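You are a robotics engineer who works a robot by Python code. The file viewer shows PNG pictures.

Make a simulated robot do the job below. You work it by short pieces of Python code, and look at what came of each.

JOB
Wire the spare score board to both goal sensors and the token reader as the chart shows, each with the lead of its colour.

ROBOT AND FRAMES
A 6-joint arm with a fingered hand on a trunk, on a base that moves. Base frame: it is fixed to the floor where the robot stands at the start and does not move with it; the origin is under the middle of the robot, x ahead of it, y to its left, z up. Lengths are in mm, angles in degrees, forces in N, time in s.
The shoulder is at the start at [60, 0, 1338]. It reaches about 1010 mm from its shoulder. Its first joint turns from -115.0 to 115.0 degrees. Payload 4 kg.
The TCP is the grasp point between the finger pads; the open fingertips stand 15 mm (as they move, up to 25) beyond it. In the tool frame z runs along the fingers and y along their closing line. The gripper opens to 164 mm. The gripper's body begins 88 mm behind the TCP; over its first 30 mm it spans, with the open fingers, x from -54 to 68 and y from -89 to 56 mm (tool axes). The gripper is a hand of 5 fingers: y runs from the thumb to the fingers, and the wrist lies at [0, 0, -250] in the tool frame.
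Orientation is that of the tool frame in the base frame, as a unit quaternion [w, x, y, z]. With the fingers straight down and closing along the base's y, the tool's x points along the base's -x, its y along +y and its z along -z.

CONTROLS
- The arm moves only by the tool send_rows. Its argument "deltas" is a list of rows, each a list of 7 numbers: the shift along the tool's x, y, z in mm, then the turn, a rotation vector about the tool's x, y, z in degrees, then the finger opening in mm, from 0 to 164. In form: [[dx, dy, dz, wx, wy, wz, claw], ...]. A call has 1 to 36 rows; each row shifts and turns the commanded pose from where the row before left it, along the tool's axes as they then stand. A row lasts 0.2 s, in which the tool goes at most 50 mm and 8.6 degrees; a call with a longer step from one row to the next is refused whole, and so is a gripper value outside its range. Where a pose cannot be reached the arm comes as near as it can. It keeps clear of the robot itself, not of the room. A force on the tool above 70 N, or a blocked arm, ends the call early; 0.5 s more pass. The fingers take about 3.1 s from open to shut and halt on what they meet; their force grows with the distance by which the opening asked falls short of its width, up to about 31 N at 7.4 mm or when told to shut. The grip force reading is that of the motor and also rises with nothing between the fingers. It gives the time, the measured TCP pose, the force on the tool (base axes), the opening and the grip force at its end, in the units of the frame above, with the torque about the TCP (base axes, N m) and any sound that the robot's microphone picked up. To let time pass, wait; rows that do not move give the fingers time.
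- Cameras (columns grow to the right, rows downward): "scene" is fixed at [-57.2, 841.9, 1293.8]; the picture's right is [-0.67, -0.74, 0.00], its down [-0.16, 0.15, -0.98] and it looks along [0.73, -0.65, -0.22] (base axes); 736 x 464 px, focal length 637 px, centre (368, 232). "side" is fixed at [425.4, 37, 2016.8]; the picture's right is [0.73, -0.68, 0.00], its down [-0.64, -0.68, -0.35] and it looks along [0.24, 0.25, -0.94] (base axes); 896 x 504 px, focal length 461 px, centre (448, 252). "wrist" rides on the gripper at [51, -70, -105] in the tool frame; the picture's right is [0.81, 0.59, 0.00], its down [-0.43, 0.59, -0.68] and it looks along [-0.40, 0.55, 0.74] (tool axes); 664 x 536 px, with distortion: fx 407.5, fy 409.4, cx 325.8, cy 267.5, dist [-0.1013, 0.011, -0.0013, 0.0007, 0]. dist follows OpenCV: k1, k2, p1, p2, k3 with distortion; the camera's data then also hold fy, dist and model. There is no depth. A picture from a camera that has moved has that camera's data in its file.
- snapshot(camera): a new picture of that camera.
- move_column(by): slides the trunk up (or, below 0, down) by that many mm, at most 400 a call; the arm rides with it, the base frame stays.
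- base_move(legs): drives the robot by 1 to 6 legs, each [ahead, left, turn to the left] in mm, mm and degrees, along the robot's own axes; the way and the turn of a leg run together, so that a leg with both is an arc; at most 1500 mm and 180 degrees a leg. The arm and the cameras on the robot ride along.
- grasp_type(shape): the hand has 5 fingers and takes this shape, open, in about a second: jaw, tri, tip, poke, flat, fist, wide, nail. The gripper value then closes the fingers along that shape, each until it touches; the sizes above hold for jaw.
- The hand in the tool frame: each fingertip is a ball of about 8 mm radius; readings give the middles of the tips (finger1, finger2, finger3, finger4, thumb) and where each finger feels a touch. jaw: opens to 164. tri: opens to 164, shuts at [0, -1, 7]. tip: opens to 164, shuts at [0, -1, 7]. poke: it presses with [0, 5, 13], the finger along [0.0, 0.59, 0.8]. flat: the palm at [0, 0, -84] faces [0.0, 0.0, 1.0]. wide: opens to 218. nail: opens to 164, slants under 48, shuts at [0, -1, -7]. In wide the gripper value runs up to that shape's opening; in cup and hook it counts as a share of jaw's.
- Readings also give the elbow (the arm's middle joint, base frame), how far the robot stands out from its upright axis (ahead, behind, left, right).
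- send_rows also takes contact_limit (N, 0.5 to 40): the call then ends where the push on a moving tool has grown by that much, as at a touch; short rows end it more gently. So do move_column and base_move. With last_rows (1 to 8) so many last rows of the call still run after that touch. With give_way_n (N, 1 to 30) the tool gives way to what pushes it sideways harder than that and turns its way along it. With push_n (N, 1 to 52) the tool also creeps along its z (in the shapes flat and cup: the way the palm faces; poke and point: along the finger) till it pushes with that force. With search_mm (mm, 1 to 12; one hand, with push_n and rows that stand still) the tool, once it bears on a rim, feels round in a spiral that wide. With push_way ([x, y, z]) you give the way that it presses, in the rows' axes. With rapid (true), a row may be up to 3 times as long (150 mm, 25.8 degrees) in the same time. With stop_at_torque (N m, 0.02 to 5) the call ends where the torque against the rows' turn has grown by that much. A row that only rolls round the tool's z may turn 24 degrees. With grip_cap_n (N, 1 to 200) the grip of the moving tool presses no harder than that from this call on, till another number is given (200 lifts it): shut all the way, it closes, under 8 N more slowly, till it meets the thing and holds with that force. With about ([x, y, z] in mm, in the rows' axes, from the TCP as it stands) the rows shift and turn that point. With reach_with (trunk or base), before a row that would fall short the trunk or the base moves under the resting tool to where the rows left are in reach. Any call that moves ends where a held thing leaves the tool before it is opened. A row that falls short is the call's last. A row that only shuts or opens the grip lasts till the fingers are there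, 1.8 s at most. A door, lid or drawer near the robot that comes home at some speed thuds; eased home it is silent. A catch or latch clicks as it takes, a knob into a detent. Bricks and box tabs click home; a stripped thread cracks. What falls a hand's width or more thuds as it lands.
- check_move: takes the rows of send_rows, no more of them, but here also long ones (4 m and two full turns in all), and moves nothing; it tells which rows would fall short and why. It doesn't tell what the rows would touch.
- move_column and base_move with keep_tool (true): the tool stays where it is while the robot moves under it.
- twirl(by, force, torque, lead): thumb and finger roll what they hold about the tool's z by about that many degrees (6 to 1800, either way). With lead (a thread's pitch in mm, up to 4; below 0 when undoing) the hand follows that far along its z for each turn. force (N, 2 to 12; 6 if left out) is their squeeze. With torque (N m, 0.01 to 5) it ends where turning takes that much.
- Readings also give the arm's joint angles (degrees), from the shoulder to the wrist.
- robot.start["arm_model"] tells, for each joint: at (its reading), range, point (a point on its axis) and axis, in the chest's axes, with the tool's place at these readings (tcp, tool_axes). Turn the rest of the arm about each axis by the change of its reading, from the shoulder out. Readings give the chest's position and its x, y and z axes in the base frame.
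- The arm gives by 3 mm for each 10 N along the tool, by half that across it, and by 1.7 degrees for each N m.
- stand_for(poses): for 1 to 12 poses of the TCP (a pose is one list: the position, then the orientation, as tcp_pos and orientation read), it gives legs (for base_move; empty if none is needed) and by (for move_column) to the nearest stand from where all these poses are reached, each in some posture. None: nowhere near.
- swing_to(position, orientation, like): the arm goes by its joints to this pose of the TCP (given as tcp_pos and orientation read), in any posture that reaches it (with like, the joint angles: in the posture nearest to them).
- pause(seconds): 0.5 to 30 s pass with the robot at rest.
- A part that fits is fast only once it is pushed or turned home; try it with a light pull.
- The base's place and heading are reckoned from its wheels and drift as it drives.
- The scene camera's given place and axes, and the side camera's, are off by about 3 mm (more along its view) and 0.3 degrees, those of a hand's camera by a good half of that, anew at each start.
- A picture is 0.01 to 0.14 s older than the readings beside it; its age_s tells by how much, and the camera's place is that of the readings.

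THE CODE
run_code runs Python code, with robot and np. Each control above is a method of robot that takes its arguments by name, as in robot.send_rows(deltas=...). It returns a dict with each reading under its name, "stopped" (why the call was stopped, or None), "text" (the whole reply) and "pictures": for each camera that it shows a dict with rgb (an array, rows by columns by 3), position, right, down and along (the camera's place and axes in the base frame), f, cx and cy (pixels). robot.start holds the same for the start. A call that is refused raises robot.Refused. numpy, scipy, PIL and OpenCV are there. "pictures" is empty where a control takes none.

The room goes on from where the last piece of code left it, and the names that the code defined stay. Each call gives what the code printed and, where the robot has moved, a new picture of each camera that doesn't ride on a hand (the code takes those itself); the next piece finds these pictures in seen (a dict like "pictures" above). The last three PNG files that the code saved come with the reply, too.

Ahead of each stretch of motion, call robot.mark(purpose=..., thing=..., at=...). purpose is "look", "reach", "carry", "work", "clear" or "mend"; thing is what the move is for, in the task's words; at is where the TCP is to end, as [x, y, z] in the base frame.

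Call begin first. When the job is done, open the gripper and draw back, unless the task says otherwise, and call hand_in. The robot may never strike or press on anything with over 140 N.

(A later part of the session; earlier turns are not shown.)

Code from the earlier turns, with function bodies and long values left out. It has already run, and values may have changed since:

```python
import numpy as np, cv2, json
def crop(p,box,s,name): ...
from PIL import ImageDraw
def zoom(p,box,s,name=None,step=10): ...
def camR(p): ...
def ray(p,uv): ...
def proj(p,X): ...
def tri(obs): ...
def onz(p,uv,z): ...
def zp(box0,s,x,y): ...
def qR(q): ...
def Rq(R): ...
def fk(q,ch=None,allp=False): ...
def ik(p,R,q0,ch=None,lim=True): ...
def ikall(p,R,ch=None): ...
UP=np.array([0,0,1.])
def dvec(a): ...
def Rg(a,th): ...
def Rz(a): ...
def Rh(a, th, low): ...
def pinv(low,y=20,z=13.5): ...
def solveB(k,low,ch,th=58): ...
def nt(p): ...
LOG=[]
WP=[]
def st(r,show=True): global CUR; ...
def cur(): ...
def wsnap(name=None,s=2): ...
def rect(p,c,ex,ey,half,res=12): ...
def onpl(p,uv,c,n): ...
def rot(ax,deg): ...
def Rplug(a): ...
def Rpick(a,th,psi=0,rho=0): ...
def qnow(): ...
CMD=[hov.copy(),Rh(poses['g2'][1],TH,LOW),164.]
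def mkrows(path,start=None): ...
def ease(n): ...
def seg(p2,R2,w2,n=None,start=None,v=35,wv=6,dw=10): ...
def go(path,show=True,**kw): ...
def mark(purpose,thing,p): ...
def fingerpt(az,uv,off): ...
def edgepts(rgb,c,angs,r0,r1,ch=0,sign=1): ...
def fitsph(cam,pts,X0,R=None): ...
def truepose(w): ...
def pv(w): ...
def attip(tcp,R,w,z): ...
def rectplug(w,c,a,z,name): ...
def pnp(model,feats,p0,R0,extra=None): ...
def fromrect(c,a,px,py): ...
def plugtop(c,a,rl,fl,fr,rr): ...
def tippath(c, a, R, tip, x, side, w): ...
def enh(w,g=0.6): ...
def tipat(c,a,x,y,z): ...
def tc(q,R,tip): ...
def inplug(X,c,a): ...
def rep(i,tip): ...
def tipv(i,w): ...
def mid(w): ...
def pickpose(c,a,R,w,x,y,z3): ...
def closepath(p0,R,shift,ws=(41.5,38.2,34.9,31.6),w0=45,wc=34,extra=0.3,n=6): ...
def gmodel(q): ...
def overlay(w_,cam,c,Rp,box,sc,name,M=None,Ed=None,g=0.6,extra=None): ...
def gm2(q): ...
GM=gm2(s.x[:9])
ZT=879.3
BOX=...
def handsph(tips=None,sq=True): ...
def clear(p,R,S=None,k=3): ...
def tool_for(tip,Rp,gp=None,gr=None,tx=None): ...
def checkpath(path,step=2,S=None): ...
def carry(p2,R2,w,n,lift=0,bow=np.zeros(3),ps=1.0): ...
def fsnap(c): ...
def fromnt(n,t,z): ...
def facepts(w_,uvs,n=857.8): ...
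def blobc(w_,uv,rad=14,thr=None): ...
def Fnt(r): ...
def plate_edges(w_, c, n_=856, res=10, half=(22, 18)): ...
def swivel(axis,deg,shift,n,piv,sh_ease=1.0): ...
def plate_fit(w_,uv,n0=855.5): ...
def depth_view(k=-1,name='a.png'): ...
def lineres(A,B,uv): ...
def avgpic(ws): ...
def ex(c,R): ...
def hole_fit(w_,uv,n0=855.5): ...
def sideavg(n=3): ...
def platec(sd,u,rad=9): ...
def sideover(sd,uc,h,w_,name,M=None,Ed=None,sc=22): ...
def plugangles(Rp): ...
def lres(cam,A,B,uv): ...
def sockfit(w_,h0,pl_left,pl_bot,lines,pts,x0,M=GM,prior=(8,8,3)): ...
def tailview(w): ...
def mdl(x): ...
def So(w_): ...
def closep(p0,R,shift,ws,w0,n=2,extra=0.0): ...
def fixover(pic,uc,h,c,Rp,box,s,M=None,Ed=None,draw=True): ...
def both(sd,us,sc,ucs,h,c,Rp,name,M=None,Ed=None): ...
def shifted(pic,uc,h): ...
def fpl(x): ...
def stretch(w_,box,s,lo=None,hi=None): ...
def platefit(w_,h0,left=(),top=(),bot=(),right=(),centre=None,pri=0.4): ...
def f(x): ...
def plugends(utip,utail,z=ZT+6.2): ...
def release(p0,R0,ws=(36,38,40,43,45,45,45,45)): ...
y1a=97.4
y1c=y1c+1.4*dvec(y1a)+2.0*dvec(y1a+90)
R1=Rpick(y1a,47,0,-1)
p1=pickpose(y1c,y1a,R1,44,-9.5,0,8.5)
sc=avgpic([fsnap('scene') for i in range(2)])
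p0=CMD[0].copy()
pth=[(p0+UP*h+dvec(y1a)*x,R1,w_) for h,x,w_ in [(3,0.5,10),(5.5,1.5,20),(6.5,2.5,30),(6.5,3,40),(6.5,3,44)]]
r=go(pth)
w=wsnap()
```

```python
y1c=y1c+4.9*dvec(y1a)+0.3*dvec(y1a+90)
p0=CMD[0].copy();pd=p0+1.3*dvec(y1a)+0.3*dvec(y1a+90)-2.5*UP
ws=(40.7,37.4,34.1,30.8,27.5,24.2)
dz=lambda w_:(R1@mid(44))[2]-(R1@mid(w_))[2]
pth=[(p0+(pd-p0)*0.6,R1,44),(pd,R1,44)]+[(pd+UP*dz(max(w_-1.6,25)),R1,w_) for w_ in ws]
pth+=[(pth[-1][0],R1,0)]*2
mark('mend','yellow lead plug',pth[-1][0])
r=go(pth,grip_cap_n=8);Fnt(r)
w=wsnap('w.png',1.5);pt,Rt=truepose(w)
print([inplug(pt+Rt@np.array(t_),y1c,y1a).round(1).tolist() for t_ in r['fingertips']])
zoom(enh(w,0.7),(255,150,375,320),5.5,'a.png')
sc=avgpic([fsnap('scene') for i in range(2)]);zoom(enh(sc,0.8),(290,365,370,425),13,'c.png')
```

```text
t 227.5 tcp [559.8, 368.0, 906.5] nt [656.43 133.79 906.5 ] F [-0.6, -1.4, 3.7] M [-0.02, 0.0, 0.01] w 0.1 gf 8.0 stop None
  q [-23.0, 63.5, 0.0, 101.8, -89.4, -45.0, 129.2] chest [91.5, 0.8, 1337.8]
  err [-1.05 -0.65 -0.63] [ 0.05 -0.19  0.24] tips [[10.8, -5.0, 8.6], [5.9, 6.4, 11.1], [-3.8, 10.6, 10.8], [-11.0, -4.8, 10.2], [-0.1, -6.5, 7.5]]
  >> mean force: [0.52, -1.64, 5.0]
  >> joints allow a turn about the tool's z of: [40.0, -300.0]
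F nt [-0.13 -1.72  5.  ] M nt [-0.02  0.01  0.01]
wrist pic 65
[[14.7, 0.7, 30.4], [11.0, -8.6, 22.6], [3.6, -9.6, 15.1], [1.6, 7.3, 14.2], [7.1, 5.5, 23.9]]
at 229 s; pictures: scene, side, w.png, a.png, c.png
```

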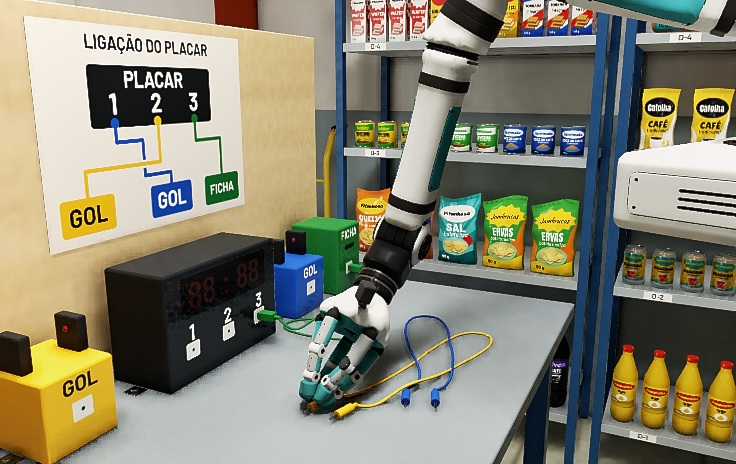

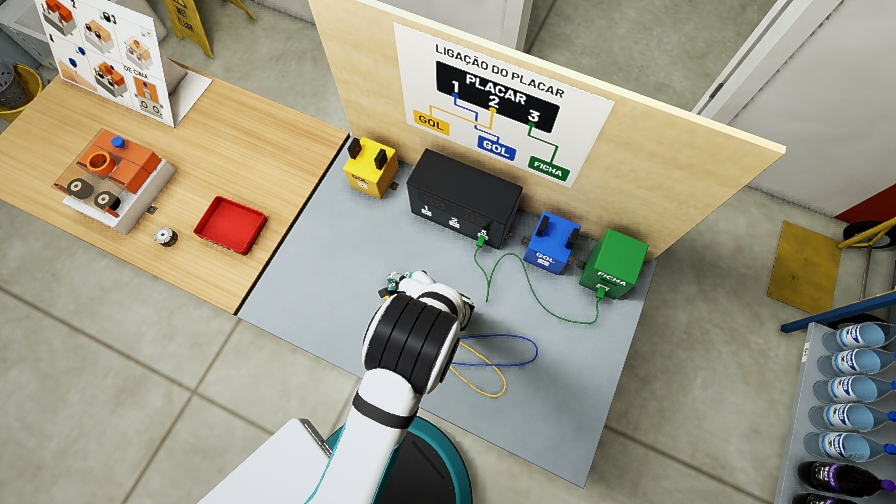

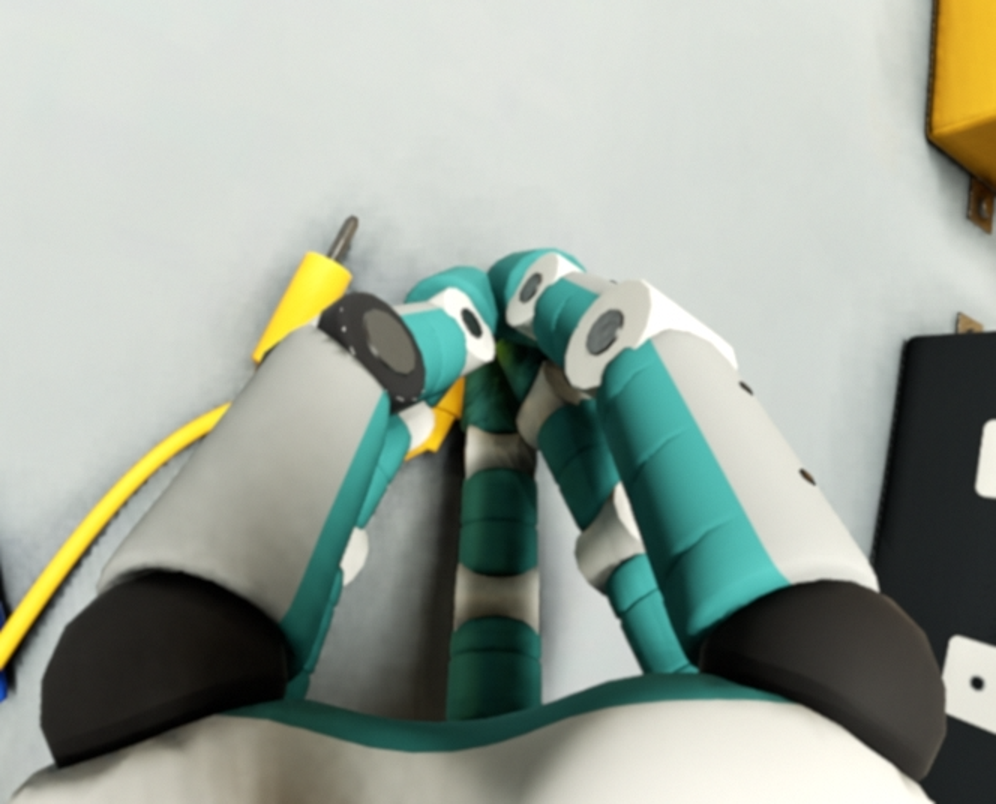

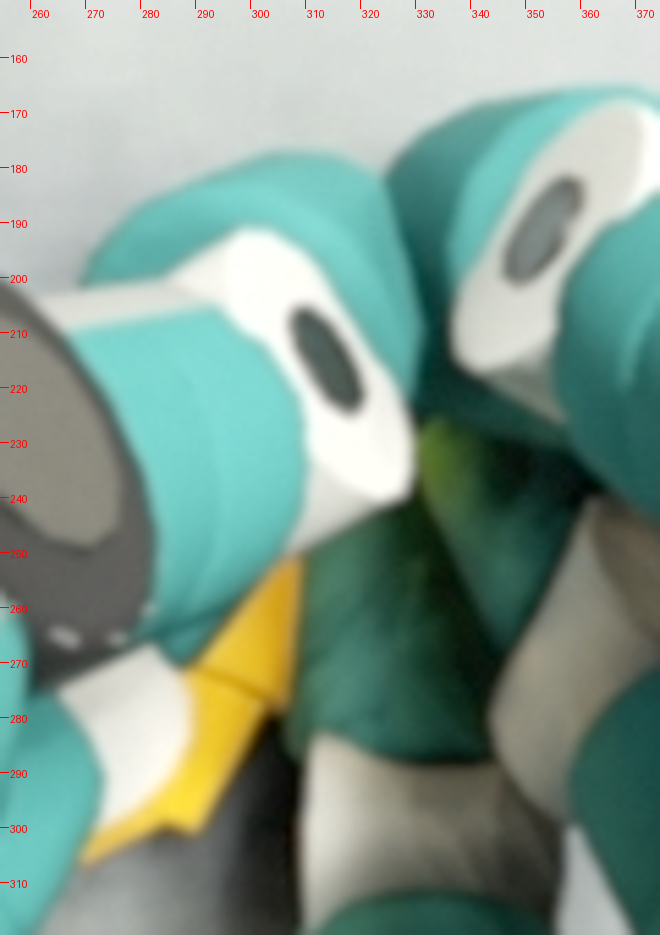

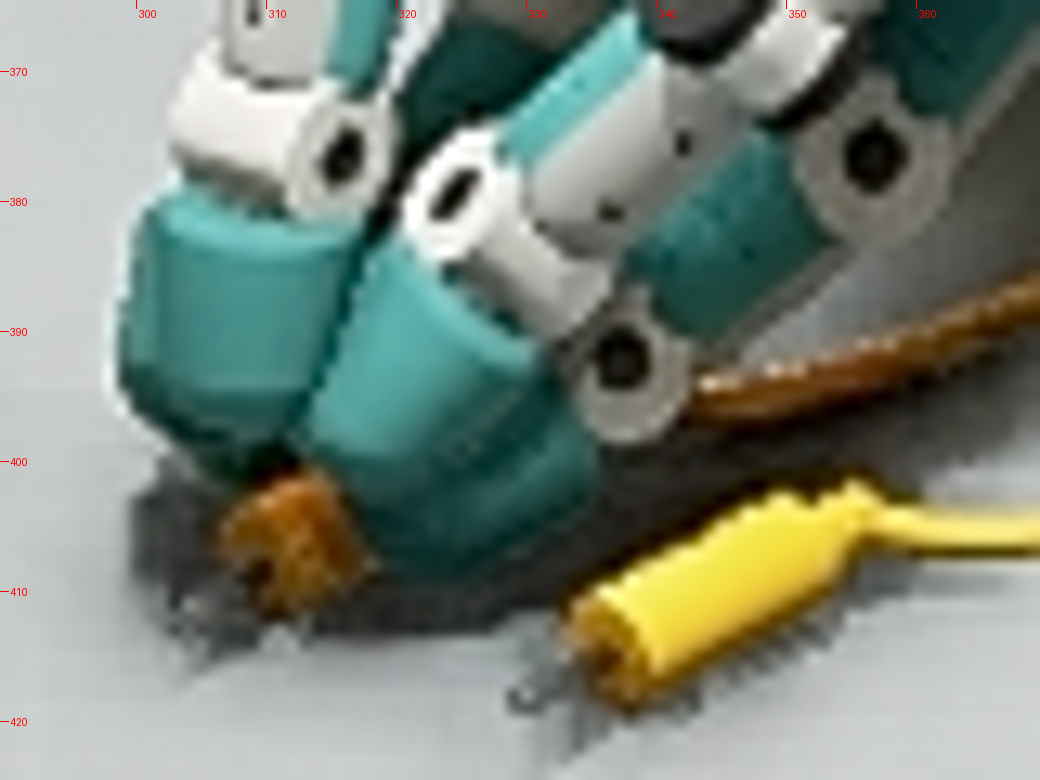

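```python
import inspect
print(CMD[0],CMD[2])
print(CUR.keys() if isinstance(CUR,dict) else type(CUR))
w=wsnap()
from PIL import Image
Image.fromarray(enh(w,.8)['rgb'] if isinstance(enh(w,.8),dict) else enh(w,.8)).save('w.png')
```

```text
[560.85 368.65 907.13] 0
dict_keys(['stopped', 'text', 'clock', 'tcp_pos', 'orientation', 'ft_force', 'mean force', 'torque', 'width', 'finger_force', 'shape', 'fingertips', 'joint angles', 'elbow', "joints allow a turn about the tool's z of", 'trunk travel left (down, up)', 'robot x, y, heading', 'stands out', 'chest position', 'chest axes', 'pictures'])
wrist pic 66
at 231 s; pictures: w.png
```

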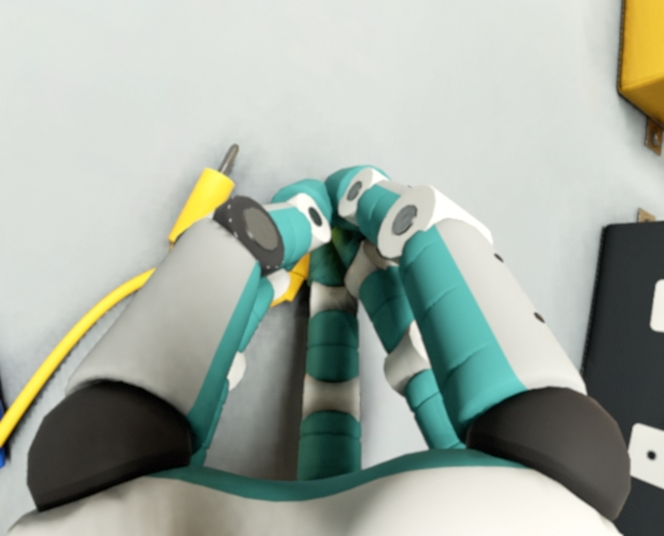

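```python
np.set_printoptions(precision=2,suppress=True,linewidth=160)
print(CUR['text'])
for w_ in [164,100,60,45,40,35,30,25,20,15,10,5,0]:
    print(w_,[np.round(tipv(i,w_),1).tolist() for i in range(5)], mid(w_))
print(R1)
print(Rpick(90,47,0,0)); print(Rplug(90))
print(y1c,y1a)
for k in ['GP','GR','gp','gr','TX']:
    if k in globals(): print(k,globals()[k])
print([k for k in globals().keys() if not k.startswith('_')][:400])
```

```text
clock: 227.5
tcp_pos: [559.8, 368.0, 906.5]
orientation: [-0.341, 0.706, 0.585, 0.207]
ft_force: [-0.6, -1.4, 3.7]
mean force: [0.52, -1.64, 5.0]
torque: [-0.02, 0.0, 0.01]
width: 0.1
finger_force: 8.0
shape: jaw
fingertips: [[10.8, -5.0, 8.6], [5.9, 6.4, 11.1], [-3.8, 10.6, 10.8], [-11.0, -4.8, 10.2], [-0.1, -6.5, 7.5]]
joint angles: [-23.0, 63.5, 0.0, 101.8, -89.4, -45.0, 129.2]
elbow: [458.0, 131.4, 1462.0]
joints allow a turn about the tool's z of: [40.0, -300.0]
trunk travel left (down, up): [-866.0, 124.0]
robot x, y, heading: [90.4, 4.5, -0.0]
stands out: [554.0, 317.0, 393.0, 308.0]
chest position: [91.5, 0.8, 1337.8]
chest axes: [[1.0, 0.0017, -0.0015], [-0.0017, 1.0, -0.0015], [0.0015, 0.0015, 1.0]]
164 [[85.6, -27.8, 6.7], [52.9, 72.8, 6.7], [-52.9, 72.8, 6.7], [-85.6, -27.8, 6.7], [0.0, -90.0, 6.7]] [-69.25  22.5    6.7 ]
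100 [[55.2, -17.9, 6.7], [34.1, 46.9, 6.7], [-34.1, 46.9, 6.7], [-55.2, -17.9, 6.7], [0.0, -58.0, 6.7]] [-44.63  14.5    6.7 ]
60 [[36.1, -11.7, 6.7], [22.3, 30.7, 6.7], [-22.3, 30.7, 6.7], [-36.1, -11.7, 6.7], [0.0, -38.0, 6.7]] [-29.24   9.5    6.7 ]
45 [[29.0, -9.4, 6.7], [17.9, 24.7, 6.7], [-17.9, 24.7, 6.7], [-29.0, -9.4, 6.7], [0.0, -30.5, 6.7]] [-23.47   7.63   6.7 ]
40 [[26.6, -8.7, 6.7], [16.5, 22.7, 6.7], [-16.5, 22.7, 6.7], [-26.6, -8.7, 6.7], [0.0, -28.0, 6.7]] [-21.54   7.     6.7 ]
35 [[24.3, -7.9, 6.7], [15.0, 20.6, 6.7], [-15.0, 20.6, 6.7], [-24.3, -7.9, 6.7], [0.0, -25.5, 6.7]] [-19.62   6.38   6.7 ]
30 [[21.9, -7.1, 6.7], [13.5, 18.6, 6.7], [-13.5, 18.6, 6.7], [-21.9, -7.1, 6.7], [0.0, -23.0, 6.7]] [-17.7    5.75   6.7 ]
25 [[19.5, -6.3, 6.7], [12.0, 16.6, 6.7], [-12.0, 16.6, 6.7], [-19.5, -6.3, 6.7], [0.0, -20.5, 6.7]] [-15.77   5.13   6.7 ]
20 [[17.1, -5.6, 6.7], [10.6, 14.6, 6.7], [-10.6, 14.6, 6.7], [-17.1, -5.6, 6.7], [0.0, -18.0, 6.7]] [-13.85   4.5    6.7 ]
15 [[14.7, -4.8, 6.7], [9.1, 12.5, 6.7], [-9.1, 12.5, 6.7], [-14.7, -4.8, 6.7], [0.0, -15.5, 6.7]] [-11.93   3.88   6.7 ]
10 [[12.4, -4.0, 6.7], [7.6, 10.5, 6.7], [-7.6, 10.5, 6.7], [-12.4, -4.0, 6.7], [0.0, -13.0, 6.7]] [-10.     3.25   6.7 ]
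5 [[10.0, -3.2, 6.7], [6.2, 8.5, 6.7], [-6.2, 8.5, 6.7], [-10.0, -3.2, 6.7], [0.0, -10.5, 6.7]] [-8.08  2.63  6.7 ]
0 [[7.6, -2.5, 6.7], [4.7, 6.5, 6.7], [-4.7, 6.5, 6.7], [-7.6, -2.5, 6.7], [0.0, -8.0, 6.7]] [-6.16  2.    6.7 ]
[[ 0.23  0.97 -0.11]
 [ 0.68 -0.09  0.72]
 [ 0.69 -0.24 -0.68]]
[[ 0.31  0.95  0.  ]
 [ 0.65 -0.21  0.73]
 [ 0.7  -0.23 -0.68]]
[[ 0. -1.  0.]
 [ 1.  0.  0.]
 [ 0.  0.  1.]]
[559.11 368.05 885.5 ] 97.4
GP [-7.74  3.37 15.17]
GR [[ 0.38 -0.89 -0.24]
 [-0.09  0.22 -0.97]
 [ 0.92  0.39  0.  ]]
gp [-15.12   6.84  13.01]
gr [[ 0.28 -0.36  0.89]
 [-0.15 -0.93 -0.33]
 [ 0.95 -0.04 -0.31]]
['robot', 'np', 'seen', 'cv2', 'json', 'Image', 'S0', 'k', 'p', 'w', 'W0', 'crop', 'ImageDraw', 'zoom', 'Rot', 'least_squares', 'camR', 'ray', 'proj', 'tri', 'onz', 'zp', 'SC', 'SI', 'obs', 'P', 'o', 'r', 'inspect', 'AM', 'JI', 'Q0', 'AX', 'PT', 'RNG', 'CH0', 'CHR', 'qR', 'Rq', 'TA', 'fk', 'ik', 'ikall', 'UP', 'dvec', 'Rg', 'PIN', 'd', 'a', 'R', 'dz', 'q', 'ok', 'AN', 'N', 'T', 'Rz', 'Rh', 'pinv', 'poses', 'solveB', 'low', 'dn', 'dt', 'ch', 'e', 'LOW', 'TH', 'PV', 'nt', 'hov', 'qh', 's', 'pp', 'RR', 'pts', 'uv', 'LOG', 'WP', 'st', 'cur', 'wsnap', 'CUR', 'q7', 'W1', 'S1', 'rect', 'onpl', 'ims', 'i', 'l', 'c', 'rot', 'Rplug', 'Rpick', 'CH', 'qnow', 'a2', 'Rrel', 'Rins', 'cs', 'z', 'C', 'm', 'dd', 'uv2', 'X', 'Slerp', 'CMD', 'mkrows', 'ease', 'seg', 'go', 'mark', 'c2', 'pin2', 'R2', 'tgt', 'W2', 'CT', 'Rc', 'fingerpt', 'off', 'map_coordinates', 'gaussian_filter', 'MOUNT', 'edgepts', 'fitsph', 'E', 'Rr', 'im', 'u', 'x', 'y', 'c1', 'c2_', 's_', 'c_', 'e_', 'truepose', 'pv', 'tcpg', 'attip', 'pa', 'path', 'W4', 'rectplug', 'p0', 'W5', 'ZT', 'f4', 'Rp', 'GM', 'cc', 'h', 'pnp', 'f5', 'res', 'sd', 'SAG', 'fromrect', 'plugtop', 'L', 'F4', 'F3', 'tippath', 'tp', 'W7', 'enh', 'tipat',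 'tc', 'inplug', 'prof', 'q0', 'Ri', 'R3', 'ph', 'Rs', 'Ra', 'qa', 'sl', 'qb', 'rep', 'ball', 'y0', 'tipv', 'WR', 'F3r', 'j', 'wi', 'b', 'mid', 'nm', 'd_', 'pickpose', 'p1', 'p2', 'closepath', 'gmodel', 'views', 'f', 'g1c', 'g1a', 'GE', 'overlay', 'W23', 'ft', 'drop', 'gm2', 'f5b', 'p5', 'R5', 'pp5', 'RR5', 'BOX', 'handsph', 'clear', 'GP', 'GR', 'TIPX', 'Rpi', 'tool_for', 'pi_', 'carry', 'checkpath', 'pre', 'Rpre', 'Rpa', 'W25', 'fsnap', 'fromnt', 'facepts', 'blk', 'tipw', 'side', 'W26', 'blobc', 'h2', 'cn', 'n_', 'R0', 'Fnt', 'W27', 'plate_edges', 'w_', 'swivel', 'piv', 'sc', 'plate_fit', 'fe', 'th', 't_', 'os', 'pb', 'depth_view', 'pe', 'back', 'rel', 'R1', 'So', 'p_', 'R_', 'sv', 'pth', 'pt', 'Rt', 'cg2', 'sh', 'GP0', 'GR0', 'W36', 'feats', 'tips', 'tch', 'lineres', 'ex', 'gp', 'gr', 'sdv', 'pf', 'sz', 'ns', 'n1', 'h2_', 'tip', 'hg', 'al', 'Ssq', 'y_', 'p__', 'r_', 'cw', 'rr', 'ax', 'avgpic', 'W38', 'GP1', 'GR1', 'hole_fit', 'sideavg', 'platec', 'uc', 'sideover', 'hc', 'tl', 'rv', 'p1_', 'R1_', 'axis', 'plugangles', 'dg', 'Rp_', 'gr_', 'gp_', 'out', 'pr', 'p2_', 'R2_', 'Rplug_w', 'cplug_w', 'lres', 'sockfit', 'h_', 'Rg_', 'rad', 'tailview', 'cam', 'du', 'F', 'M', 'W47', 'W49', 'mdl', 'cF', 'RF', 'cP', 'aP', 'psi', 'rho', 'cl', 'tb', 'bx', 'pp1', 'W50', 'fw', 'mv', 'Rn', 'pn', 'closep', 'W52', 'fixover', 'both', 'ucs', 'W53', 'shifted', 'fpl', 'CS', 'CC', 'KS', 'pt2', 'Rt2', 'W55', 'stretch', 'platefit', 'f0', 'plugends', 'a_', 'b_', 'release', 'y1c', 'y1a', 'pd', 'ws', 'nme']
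at 231 s; pictures: none, as the robot has not moved
```

```python
print(BOX)
print(GM if not isinstance(GM,dict) else {k:v for k,v in GM.items()})
print(len(LOG), type(LOG[-1]))
for l in LOG[-8:]:
    try:
        print({k:l[k] for k in l if k in('clock','tcp_pos','width','fingertips','mean force','ft_force','stopped') or 'touch' in k})
    except Exception as e: print(str(l)[:400])
w=WP[-1]
zoom(enh(w,.7),(240,130,420,320),5,'z.png')
sc=fsnap('scene'); sd=fsnap('side')
print(proj(sc,y1c),proj(sd,y1c))
```

```text
{'score': (858, 965, -62, 198, 168), 'blue': (858, 950, -226, -128, 96), 'bposts': (882, 925, -218, -132, 147), 'green': (857, 965, -383, -287, 140), 'yellow': (858, 950, 290, 388, 96), 'yposts': (882, 925, 296, 382, 147), 'panel': (985, 1010, -460, 460, 700)}
{'ftl': array([13.63,  6.64,  6.7 ]), 'ftr': array([13.63, -6.64,  6.7 ]), 'rtl': array([-13.63,   6.64,   6.7 ]), 'rtr': array([-13.63,  -6.64,   6.7 ]), 'fbr': array([13.63, -6.64, -6.7 ]), 'rbr': array([-13.63,  -6.64,  -6.7 ]), 'fbl': array([13.63,  6.64, -6.7 ]), 'rbl': array([-13.63,   6.64,  -6.7 ]), 'ntl': array([24.93,  3.88,  5.67]), 'ntr': array([24.93, -3.88,  5.67]), 'nbl': array([24.93,  3.88, -5.67]), 'nbr': array([24.93, -3.88, -5.67]), 'ttl': array([26.61,  1.53,  5.67]), 'ttr': array([26.61, -1.53,  5.67]), 'tbl': array([26.61,  1.53, -5.67]), 'tbr': array([26.61, -1.53, -5.67]), 'rel': array([-23.33,   0.  ,   0.  ]), '0tl': array([13.63,  3.88,  5.67]), '0tr': array([13.63, -3.88,  5.67]), '0bl': array([13.63,  3.88, -5.67]), '0br': array([13.63, -3.88, -5.67]), 'rc': array([-13.63,   0.  ,   0.  ])}
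65 <class 'dict'>
{'stopped': None, 'clock': 204.8, 'tcp_pos': [898.8, 0.6, 940.8], 'ft_force': [0.8, 1.2, 2.4], 'mean force': [0.2, 0.55, 2.67], 'width': 31.0, 'fingertips': [[6.1, -4.2, -2.1], [4.1, 6.3, -3.4], [-3.0, 16.6, 1.0], [-10.9, -10.0, 0.8], [0.3, -12.0, 0.1]], 'touch': [None, None, [-2.1, 10.9, 2.0], [-7.0, -6.4, 1.3], None]}
{'stopped': None, 'clock': 207.2, 'tcp_pos': [896.1, -1.0, 940.6], 'ft_force': [6.8, 3.2, 1.0], 'mean force': [6.71, 2.18, 1.22], 'width': 30.9, 'fingertips': [[6.1, -4.2, -2.1], [4.1, 6.3, -3.4], [-3.0, 16.6, 1.0], [-11.6, -8.6, 0.7], [0.3, -12.0, 0.1]], 'touch': [None, None, [-2.2, 11.4, 1.5], [-8.1, -7.4, 1.8], None]}
{'stopped': None, 'clock': 211.6, 'tcp_pos': [855.2, -18.8, 980.2], 'ft_force': [-0.4, 0.1, 0.7], 'width': 45.3, 'fingertips': [[29.6, -10.5, 6.8], [17.6, 25.5, 7.0], [-18.5, 23.4, 5.0], [-28.8, -9.6, 5.5], [0.1, -30.2, 7.2]]}
{'stopped': None, 'clock': 215.9, 'tcp_pos': [561.9, 366.0, 933.2], 'ft_force': [-0.1, 0.0, -0.2], 'width': 44.7, 'fingertips': [[27.7, -10.2, 7.2], [18.4, 23.4, 7.0], [-16.4, 23.8, 5.7], [-28.8, -9.6, 5.5], [0.1, -30.2, 7.2]]}
{'stopped': "stopped in row 9: the force on the tool changed by as much as was asked; the commanded pose now lies on the row's line, as far along as the tool got", 'clock': 218.3, 'tcp_pos': [562.3, 364.5, 911.7], 'ft_force': [-0.5, 0.2, 1.7], 'width': 44.4, 'fingertips': [[27.7, -10.2, 7.2], [18.4, 23.4, 7.0], [-16.7, 24.0, 6.5], [-28.8, -9.6, 5.5], [0.1, -30.2, 7.2]], 'touch': [None, None, [-23.8, 24.6, 11.8], None, None]}
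{'stopped': None, 'clock': 221.5, 'tcp_pos': [563.1, 364.4, 909.7], 'ft_force': [0.5, 0.2, 5.6], 'mean force': [0.39, 0.11, 2.86], 'width': 0.0, 'fingertips': [[9.6, -2.5, 8.3], [0.2, 4.3, 8.9], [-7.6, 8.0, 6.6], [-9.0, -2.7, 6.6], [0.4, -7.2, 7.5]]}
{'stopped': None, 'clock': 223.6, 'tcp_pos': [560.4, 366.5, 913.9], 'ft_force': [-0.6, 0.0, -0.1], 'width': 43.0, 'fingertips': [[28.6, -9.2, 7.1], [18.1, 24.3, 5.9], [-16.9, 24.2, 6.1], [-28.3, -9.2, 7.1], [-0.3, -30.5, 7.1]]}
{'stopped': None, 'clock': 227.5, 'tcp_pos': [559.8, 368.0, 906.5], 'ft_force': [-0.6, -1.4, 3.7], 'mean force': [0.52, -1.64, 5.0], 'width': 0.1, 'fingertips': [[10.8, -5.0, 8.6], [5.9, 6.4, 11.1], [-3.8, 10.6, 10.8], [-11.0, -4.8, 10.2], [-0.1, -6.5, 7.5]]}
[323.16 403.94] [396.98 283.32]
at 233 s; pictures: z.png
```

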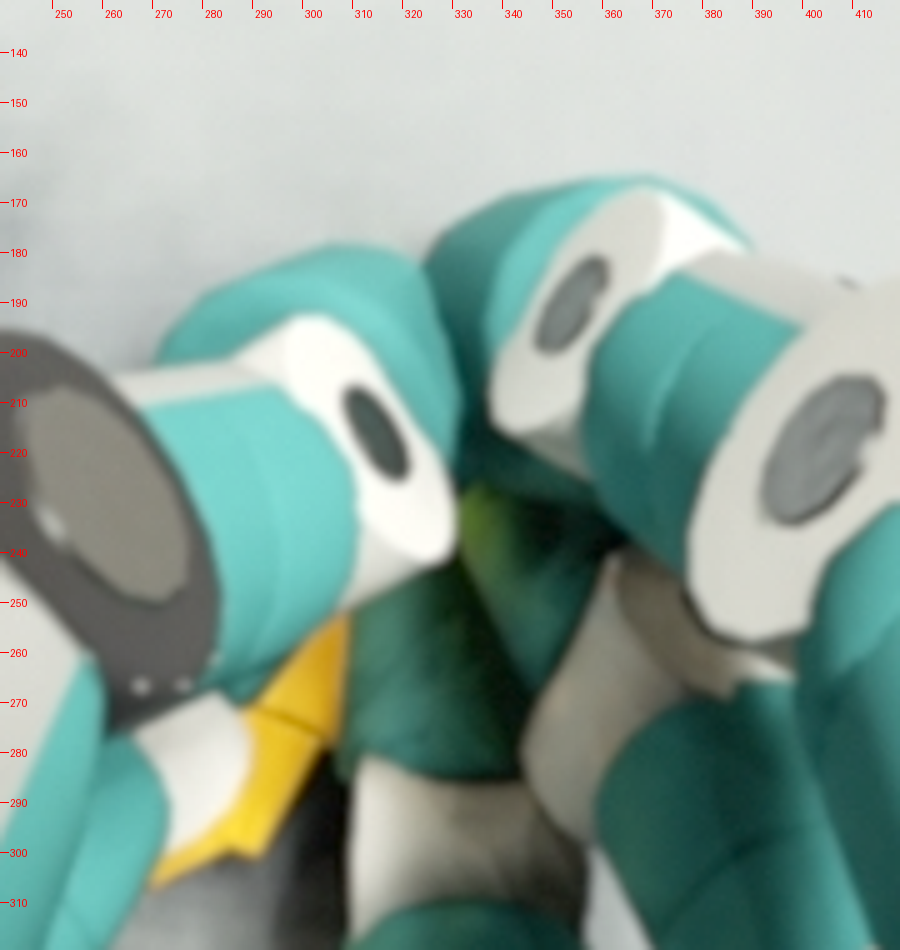

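```python
w=WP[-1]
pt,Rt=truepose(w)
print(pt,cur()[0])
a=onz(w,(297,274),ZT+9); b=onz(w,(286,298),ZT+8)
print('junction',a,inplug(a,y1c,y1a),'tail',b,inplug(b,y1c,y1a))
for i,t in enumerate(CUR['fingertips']):
    X=pt+Rt@np.array(t); print(i+1,X,inplug(X,y1c,y1a),X[2]-ZT,proj(w,X))
sc=fsnap('scene'); sd=fsnap('side')
zoom(sc,(280,350,380,430),9,'a.png'); zoom(sd,(370,255,430,310),14,'b.png')
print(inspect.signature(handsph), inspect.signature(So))
print(So(30))
```

```text
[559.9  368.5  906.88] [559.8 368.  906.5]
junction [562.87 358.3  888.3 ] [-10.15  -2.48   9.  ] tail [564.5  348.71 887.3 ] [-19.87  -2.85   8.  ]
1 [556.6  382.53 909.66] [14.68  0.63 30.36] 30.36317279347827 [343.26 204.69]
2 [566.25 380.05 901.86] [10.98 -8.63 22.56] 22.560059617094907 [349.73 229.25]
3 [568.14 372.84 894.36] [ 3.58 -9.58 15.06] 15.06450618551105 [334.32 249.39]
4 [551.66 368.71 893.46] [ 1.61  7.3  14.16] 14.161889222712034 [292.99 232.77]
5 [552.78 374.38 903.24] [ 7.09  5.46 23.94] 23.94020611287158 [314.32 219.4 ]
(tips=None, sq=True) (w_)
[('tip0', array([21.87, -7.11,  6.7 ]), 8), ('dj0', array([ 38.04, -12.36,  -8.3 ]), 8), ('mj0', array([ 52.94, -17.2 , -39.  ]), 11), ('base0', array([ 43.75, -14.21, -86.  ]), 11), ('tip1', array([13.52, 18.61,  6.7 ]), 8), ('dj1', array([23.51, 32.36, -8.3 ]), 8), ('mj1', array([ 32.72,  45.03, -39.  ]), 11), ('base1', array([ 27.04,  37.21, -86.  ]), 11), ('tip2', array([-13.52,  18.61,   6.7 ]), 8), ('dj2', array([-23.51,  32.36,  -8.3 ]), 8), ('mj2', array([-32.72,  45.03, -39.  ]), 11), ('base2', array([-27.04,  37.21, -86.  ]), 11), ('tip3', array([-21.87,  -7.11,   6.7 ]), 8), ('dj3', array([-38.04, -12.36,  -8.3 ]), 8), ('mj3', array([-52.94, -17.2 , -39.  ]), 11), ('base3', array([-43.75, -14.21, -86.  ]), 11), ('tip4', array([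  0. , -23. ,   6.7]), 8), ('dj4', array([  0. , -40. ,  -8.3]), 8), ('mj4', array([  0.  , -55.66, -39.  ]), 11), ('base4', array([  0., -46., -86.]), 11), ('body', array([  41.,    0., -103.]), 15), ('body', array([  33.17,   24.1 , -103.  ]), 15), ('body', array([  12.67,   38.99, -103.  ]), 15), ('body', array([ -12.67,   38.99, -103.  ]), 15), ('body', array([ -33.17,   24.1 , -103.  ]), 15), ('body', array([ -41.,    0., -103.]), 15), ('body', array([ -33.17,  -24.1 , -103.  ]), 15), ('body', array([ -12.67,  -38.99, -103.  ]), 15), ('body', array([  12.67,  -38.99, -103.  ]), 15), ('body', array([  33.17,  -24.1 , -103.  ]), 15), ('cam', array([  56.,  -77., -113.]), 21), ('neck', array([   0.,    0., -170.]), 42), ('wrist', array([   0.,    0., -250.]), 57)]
at 235 s; pictures: a.png, b.png
```

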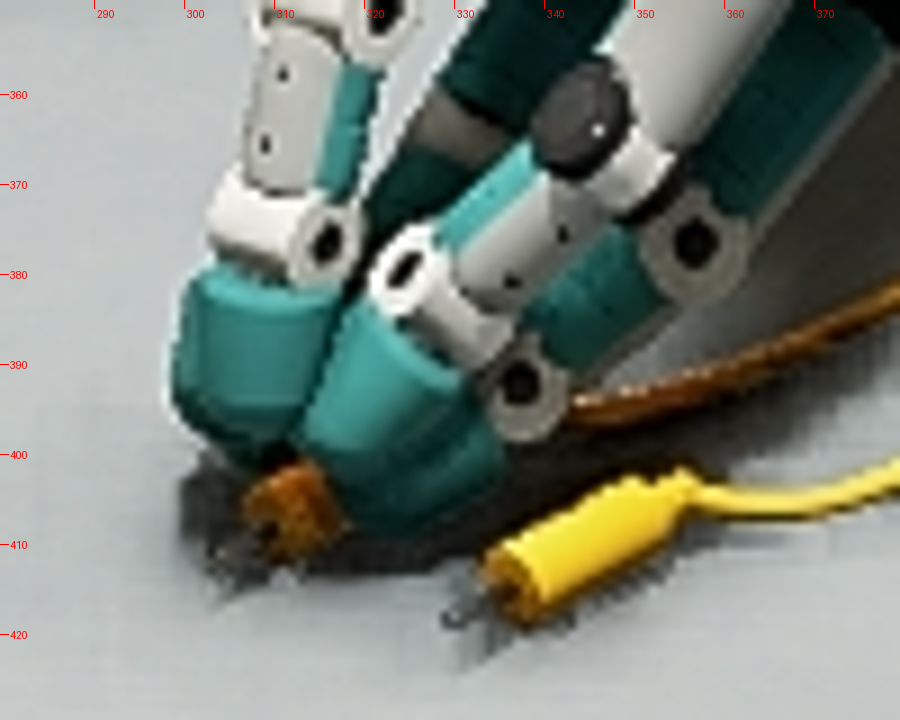

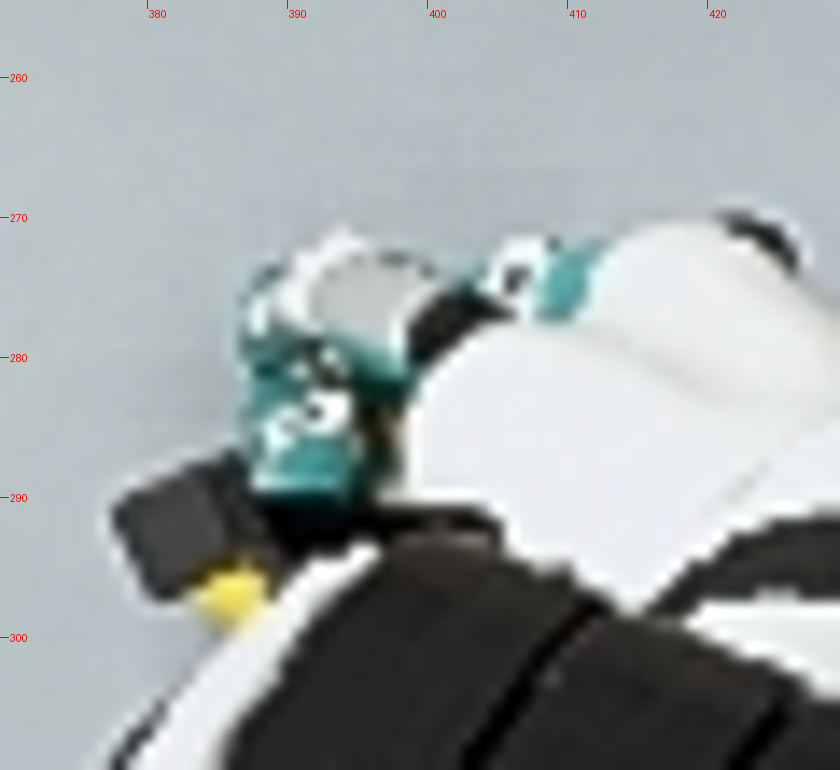

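```python
for i,l in enumerate(LOG):
    ft=np.array(l['fingertips'])
    t=l.get('touch')
    print(i,l['clock'],'z%.0f'%l['tcp_pos'][2],'w',l['width'],'ff',l.get('finger_force'),'F',l.get('mean force',l['ft_force']),'d34 %.1f'%np.linalg.norm(ft[2]-ft[3]),'mid',np.round((ft[2]+ft[3])/2,1),'T',[j+1 for j,x in enumerate(t) if x] if t else None)
print(LOG[-1]['text'] if 'text' in LOG[-1] else '')
```

```text
0 1.6 z1256 w 163.9 ff 0.0 F [-1.1, -0.2, -1.0] d34 107.3 mid [-69.1  22.2   7.6] T None
1 7.4 z1046 w 163.9 ff 0.1 F [-0.7, 0.0, -0.7] d34 107.3 mid [-69.1  22.2   7.6] T None
2 10.2 z958 w 51.1 ff 0.0 F [-0.4, -0.2, -0.4] d34 39.2 mid [-26.9   7.6   6.4] T None
3 11.9 z918 w 42.5 ff 0.1 F [0.1, -0.3, -0.6] d34 35.8 mid [-22.4   7.6   6.4] T None
4 13.7 z913 w 42.5 ff 0.1 F [-0.3, 0.8, 2.4] d34 35.8 mid [-22.4   7.6   6.4] T [4]
5 15.8 z910 w 32.0 ff 21.8 F [-0.1, 0.08, 0.14] d34 24.1 mid [-7.8  1.6  0.3] T [3, 4]
6 17.5 z916 w 43.5 ff 0.1 F [-0.4, 0.4, 0.9] d34 33.0 mid [-21.6   6.8   6.1] T None
7 20.3 z924 w 43.6 ff 0.1 F [0.2, 0.2, -0.1] d34 37.2 mid [-22.8   7.    7. ] T None
8 22.7 z927 w 43.5 ff 0.1 F [0.4, 0.3, 1.9] d34 35.2 mid [-21.8   7.6   6.4] T [4]
9 25.1 z927 w 43.8 ff 0.1 F [-0.9, 0.9, 0.2] d34 35.6 mid [-22.8   7.7   6.3] T None
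10 27.4 z926 w 43.8 ff 0.1 F [-0.2, 0.0, 2.7] d34 35.2 mid [-22.6   7.5   6.2] T [3]
11 29.1 z929 w 44.1 ff 0.1 F [-0.2, 0.2, 2.5] d34 36.5 mid [-23.8   8.6   6.8] T [3]
12 30.7 z924 w 43.6 ff 0.0 F [-0.3, 1.0, 0.2] d34 34.7 mid [-23.8   7.6   6.2] T None
13 32.5 z922 w 43.5 ff 0.0 F [0.5, -0.1, 0.6] d34 34.8 mid [-22.8   7.4   6.1] T None
14 34.4 z921 w 43.9 ff 0.0 F [-0.6, -1.2, 2.9] d34 35.4 mid [-22.6   7.6   6. ] T [3]
15 37.2 z924 w 43.9 ff 0.1 F [-0.2, -0.5, 0.1] d34 35.8 mid [-23.7   8.1   6.8] T None
16 39.6 z922 w 22.7 ff 0.0 F [-0.7, 0.2, 0.1] d34 23.3 mid [-14.9   4.6   6.8] T None
17 41.8 z918 w 22.6 ff 0.0 F [1.0, -1.9, 2.7] d34 23.8 mid [-14.2   4.6   6.4] T [3]
18 44.5 z919 w 22.8 ff 0.1 F [0.2, 0.4, 0.1] d34 24.4 mid [-15.    5.2   6.7] T [4]
19 47.0 z920 w 22.9 ff 0.1 F [-0.3, -0.6, 0.3] d34 23.6 mid [-14.4   4.2   7.1] T [3, 4]
20 48.5 z924 w 44.0 ff 0.1 F [-0.5, -0.4, -0.2] d34 35.7 mid [-23.8   7.8   6.8] T None
21 51.2 z918 w 44.0 ff 0.1 F [1.1, 0.7, 1.7] d34 35.3 mid [-23.3   7.5   6.8] T [3]
22 54.7 z916 w 3.6 ff 20.0 F [-0.02, 0.05, -0.11] d34 21.0 mid [-10.  -2.   6.] T [4]
23 56.2 z925 w 44.8 ff 0.1 F [-0.7, -0.2, 0.3] d34 34.2 mid [-24.2   9.1   5.4] T None
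24 59.3 z914 w 44.9 ff 0.1 F [-0.5, -1.1, 1.5] d34 34.9 mid [-22.6   7.8   5.9] T [3]
25 66.3 z912 w 33.1 ff 19.9 F [0.03, 0.15, -0.05] d34 25.5 mid [-7.9  3.   0.5] T [4]
26 67.7 z935 w 33.1 ff 20.0 F [-0.8, -0.4, -0.5] d34 25.5 mid [-7.9  3.   0.5] T [4]
27 77.6 z943 w 33.1 ff 19.8 F [-0.3, 0.5, 0.3] d34 25.5 mid [-7.9  3.   0.5] T [4]
28 79.6 z933 w 33.1 ff 19.5 F [-0.1, -0.5, -1.3] d34 25.5 mid [-7.9  3.   0.5] T [4]
29 84.2 z934 w 33.2 ff 20.0 F [0.3, 0.5, 0.2] d34 25.5 mid [-7.9  3.   0.5] T [4]
30 88.6 z932 w 26.5 ff 20.5 F [-5.36, -1.75, 1.17] d34 24.7 mid [-7.3  2.9  1.8] T [3, 4]
31 94.8 z933 w 21.6 ff 19.8 F [-10.8, -0.7, 0.6] d34 23.8 mid [-7.   4.   2.6] T [4]
32 98.7 z931 w 5.9 ff 0.1 F [-18.14, -1.26, 0.78] d34 26.1 mid [-13.6   5.    6.3] T [2, 3, 4, 5]
33 100.4 z933 w 5.0 ff 12.7 F [4.68, 6.07, 0.64] d34 24.1 mid [-9.6  3.4  4.6] T [4]
34 103.5 z959 w 45.1 ff 0.0 F [-0.4, 0.8, -0.3] d34 36.2 mid [-24.4   7.5   6.1] T None
35 109.1 z938 w 44.7 ff 0.0 F [0.2, 0.5, 0.2] d34 34.7 mid [-23.5   8.    6.2] T None
36 112.0 z915 w 44.3 ff 0.1 F [0.7, 0.4, -0.1] d34 36.0 mid [-23.3   8.6   6.4] T [3]
37 118.2 z911 w 34.0 ff 19.6 F [0.52, 0.04, -0.05] d34 25.6 mid [-7.8  2.2 -0.2] T [3, 4]
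38 130.3 z941 w 21.4 ff 20.3 F [0.6, -0.2, 0.6] d34 24.8 mid [-7.4  1.3  3.8] T [3, 4]
39 137.3 z936 w 21.4 ff 20.1 F [0.1, -0.7, -1.3] d34 24.8 mid [-7.4  1.3  3.8] T [3, 4]
40 141.6 z936 w 21.4 ff 20.5 F [-1.7, -0.2, -0.5] d34 24.8 mid [-7.4  1.3  3.8] T [3, 4]
41 145.2 z937 w 21.4 ff 19.8 F [-2.4, -0.7, 0.5] d34 24.8 mid [-7.4  1.3  3.8] T [3, 4]
42 148.7 z938 w 21.4 ff 20.5 F [-1.8, -0.8, 1.0] d34 24.8 mid [-7.4  1.3  3.8] T [3, 4]
43 153.3 z938 w 21.0 ff 19.7 F [-2.8, -2.5, 1.2] d34 23.9 mid [-6.5  2.6  3.6] T [3, 4]
44 157.7 z934 w 20.2 ff 20.0 F [-1.6, -0.5, 1.0] d34 25.1 mid [-6.3  3.2  3.3] T [3, 4]
45 160.2 z932 w 19.7 ff 31.2 F [-19.44, -4.55, 4.86] d34 25.3 mid [-5.5  4.2  3. ] T [4]
46 165.5 z929 w 0.0 ff 9.9 F [-9.44, 1.7, 3.44] d34 27.0 mid [-9.6  5.3  6.8] T [3, 4]
47 167.7 z928 w 0.0 ff 31.3 F [-23.21, -9.25, -0.9] d34 33.6 mid [ 1.1 -2.2  2.6] T None
48 169.8 z975 w 43.9 ff 0.0 F [0.0, -0.3, 0.6] d34 35.6 mid [-22.4   8.    6.3] T None
49 174.1 z936 w 45.6 ff 0.0 F [0.2, -0.6, 0.2] d34 35.6 mid [-23.6   8.1   5.9] T None
50 177.2 z918 w 45.7 ff 0.1 F [0.4, -1.5, 1.0] d34 35.6 mid [-22.7   7.8   5.8] T [3]
51 184.2 z916 w 30.9 ff 20.0 F [-3.58, -1.59, 1.48] d34 27.1 mid [-8.   2.9  1.1] T [3, 4]
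52 188.7 z945 w 30.9 ff 19.9 F [-1.3, 0.7, -0.4] d34 27.9 mid [-8.   3.4  1.5] T [3, 4]
53 192.0 z944 w 30.9 ff 20.2 F [1.1, 0.6, -1.5] d34 27.9 mid [-8.   3.4  1.5] T [3, 4]
54 195.5 z939 w 30.9 ff 20.0 F [-0.7, -0.7, -0.4] d34 26.9 mid [-7.4  3.   0.7] T [3, 4]
55 199.1 z940 w 30.9 ff 20.0 F [-0.9, -1.6, 0.8] d34 26.9 mid [-7.4  3.   0.7] T [3, 4]
56 202.6 z942 w 31.2 ff 25.8 F [-14.3, -5.8, 6.0] d34 27.7 mid [-7.   3.3  0.9] T [3, 4]
57 204.8 z941 w 31.0 ff 26.1 F [0.2, 0.55, 2.67] d34 27.7 mid [-7.   3.3  0.9] T [3, 4]
58 207.2 z941 w 30.9 ff 26.1 F [6.71, 2.18, 1.22] d34 26.6 mid [-7.3  4.   0.8] T [3, 4]
59 211.6 z980 w 45.3 ff 0.0 F [-0.4, 0.1, 0.7] d34 34.6 mid [-23.6   6.9   5.2] T None
60 215.9 z933 w 44.7 ff 0.1 F [-0.1, 0.0, -0.2] d34 35.6 mid [-22.6   7.1   5.6] T None
61 218.3 z912 w 44.4 ff 0.0 F [-0.5, 0.2, 1.7] d34 35.7 mid [-22.8   7.2   6. ] T [3]
62 221.5 z910 w 0.0 ff 19.6 F [0.39, 0.11, 2.86] d34 10.8 mid [-8.3  2.6  6.6] T None
63 223.6 z914 w 43.0 ff 0.1 F [-0.6, 0.0, -0.1] d34 35.3 mid [-22.6   7.5   6.6] T None
64 227.5 z906 w 0.1 ff 8.0 F [0.52, -1.64, 5.0] d34 17.0 mid [-7.4  2.9 10.5] T None
clock: 227.5
tcp_pos: [559.8, 368.0, 906.5]
orientation: [-0.341, 0.706, 0.585, 0.207]
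ft_force: [-0.6, -1.4, 3.7]
mean force: [0.52, -1.64, 5.0]
torque: [-0.02, 0.0, 0.01]
width: 0.1
finger_force: 8.0
shape: jaw
fingertips: [[10.8, -5.0, 8.6], [5.9, 6.4, 11.1], [-3.8, 10.6, 10.8], [-11.0, -4.8, 10.2], [-0.1, -6.5, 7.5]]
joint angles: [-23.0, 63.5, 0.0, 101.8, -89.4, -45.0, 129.2]
elbow: [458.0, 131.4, 1462.0]
joints allow a turn about the tool's z of: [40.0, -300.0]
trunk travel left (down, up): [-866.0, 124.0]
robot x, y, heading: [90.4, 4.5, -0.0]
stands out: [554.0, 317.0, 393.0, 308.0]
chest position: [91.5, 0.8, 1337.8]
chest axes: [[1.0, 0.0017, -0.0015], [-0.0017, 1.0, -0.0015], [0.0015, 0.0015, 1.0]]
at 235 s; pictures: none, as the robot has not moved
```

```python
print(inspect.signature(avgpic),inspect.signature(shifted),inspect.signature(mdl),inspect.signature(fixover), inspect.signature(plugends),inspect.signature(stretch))
scs=[fsnap('scene') for _ in range(8)]
sca=dict(scs[0]); sca['rgb']=np.mean([s['rgb'].astype(float) for s in scs],0).astype(np.uint8)
def draw(cam,box,s,name,circ=(),lines=(),g=1.0):
    im=Image.fromarray(((cam['rgb']/255.)**g*255).astype(np.uint8)).crop(box).resize(((box[2]-box[0])*s,(box[3]-box[1])*s),Image.BICUBIC)
    d=ImageDraw.Draw(im)
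    f=lambda X:tuple((np.array(proj(cam,X))+0.5-np.array(box[:2]))*s)
    for X,r,col in circ:
        u=f(X); v=f(np.array(X)+np.array(cam['right'])*r); rr=np.hypot(u[0]-v[0],u[1]-v[1])
        d.ellipse([u[0]-rr,u[1]-rr,u[0]+rr,u[1]+rr],outline=col)
    for L_,col in lines:
        d.line([f(X) for X in L_],fill=col)
    im.save(name); return im
def roundlines(c,Rp,r=6.0,L=14.0,col='red',pin=12.3,rel=10):
    out=[]; an=np.linspace(0,2*np.pi,25)
    for x,rr in((L,r),(-L,r),(L+pin,1.7),(L,1.7),(-L-rel,3)):
        out.append(([c+Rp@np.array([x,rr*np.cos(t),rr*np.sin(t)]) for t in an],col))
    out.append(([c+Rp@np.array([-L-rel,0,0]),c+Rp@np.array([L+pin,0,0])],col))
    return out
cnow=tipat(y1c,y1a,3.8,-2,6)
print(cnow)
y2t=np.array([519.4,385.6,ZT+6]); y2c0=y2t-dvec(97)*26.3
circ=[(pt+Rt@np.array(t),8,'magenta') for t in CUR['fingertips']]
draw(sca,(285,365,365,430),12,'a.png',circ,roundlines(cnow,Rplug(y1a+2))+roundlines(y2c0,Rplug(97),col='blue'),g=.6);
```

```text
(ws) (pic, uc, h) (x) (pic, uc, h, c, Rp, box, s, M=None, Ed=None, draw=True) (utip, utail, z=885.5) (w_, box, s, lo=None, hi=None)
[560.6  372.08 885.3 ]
at 238 s; pictures: a.png
```

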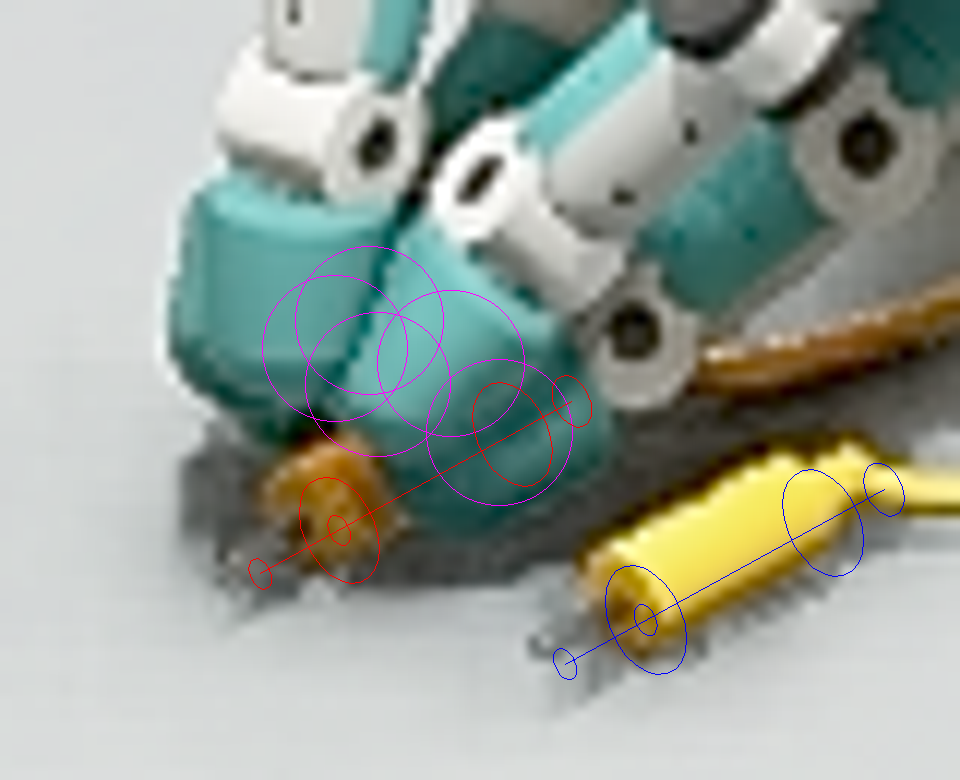

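```python
for i in range(60,len(WP)):
    w_=WP[i]; print(i,[k for k in w_.keys()][:20], w_['position'])
zoom(enh(WP[63],.6),(170,100,470,340),4,'a.png')
zoom(enh(WP[64],.6),(170,100,470,340),4,'b.png')
zoom(enh(WP[65],.6),(170,100,470,340),4,'c.png')
```

```text
60 ['position', 'right', 'down', 'along', 'f', 'cx', 'cy', 'fy', 'dist', 'model', 'age_s', 'rgb', 'tcp', 'R', 'tips'] [ 765.5    2.2 1080.9]
61 ['position', 'right', 'down', 'along', 'f', 'cx', 'cy', 'fy', 'dist', 'model', 'age_s', 'rgb', 'tcp', 'R', 'tips'] [ 521.2  332.5 1056.3]
62 ['position', 'right', 'down', 'along', 'f', 'cx', 'cy', 'fy', 'dist', 'model', 'age_s', 'rgb', 'tcp', 'R', 'tips'] [ 517.1  330.3 1032.8]
63 ['position', 'right', 'down', 'along', 'f', 'cx', 'cy', 'fy', 'dist', 'model', 'age_s', 'rgb', 'tcp', 'R', 'tips'] [ 517.1  327.5 1031.9]
64 ['position', 'right', 'down', 'along', 'f', 'cx', 'cy', 'fy', 'dist', 'model', 'age_s', 'rgb', 'tcp', 'R', 'tips'] [ 514.9  333.3 1036.3]
65 ['position', 'right', 'down', 'along', 'f', 'cx', 'cy', 'fy', 'dist', 'model', 'age_s', 'rgb', 'tcp', 'R', 'tips'] [ 514.8  333.3 1030.5]
66 ['position', 'right', 'down', 'along', 'f', 'cx', 'cy', 'fy', 'dist', 'model', 'age_s', 'rgb', 'tcp', 'R', 'tips'] [ 514.8  333.3 1030.5]
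at 238 s; pictures: a.png, b.png, c.png
```

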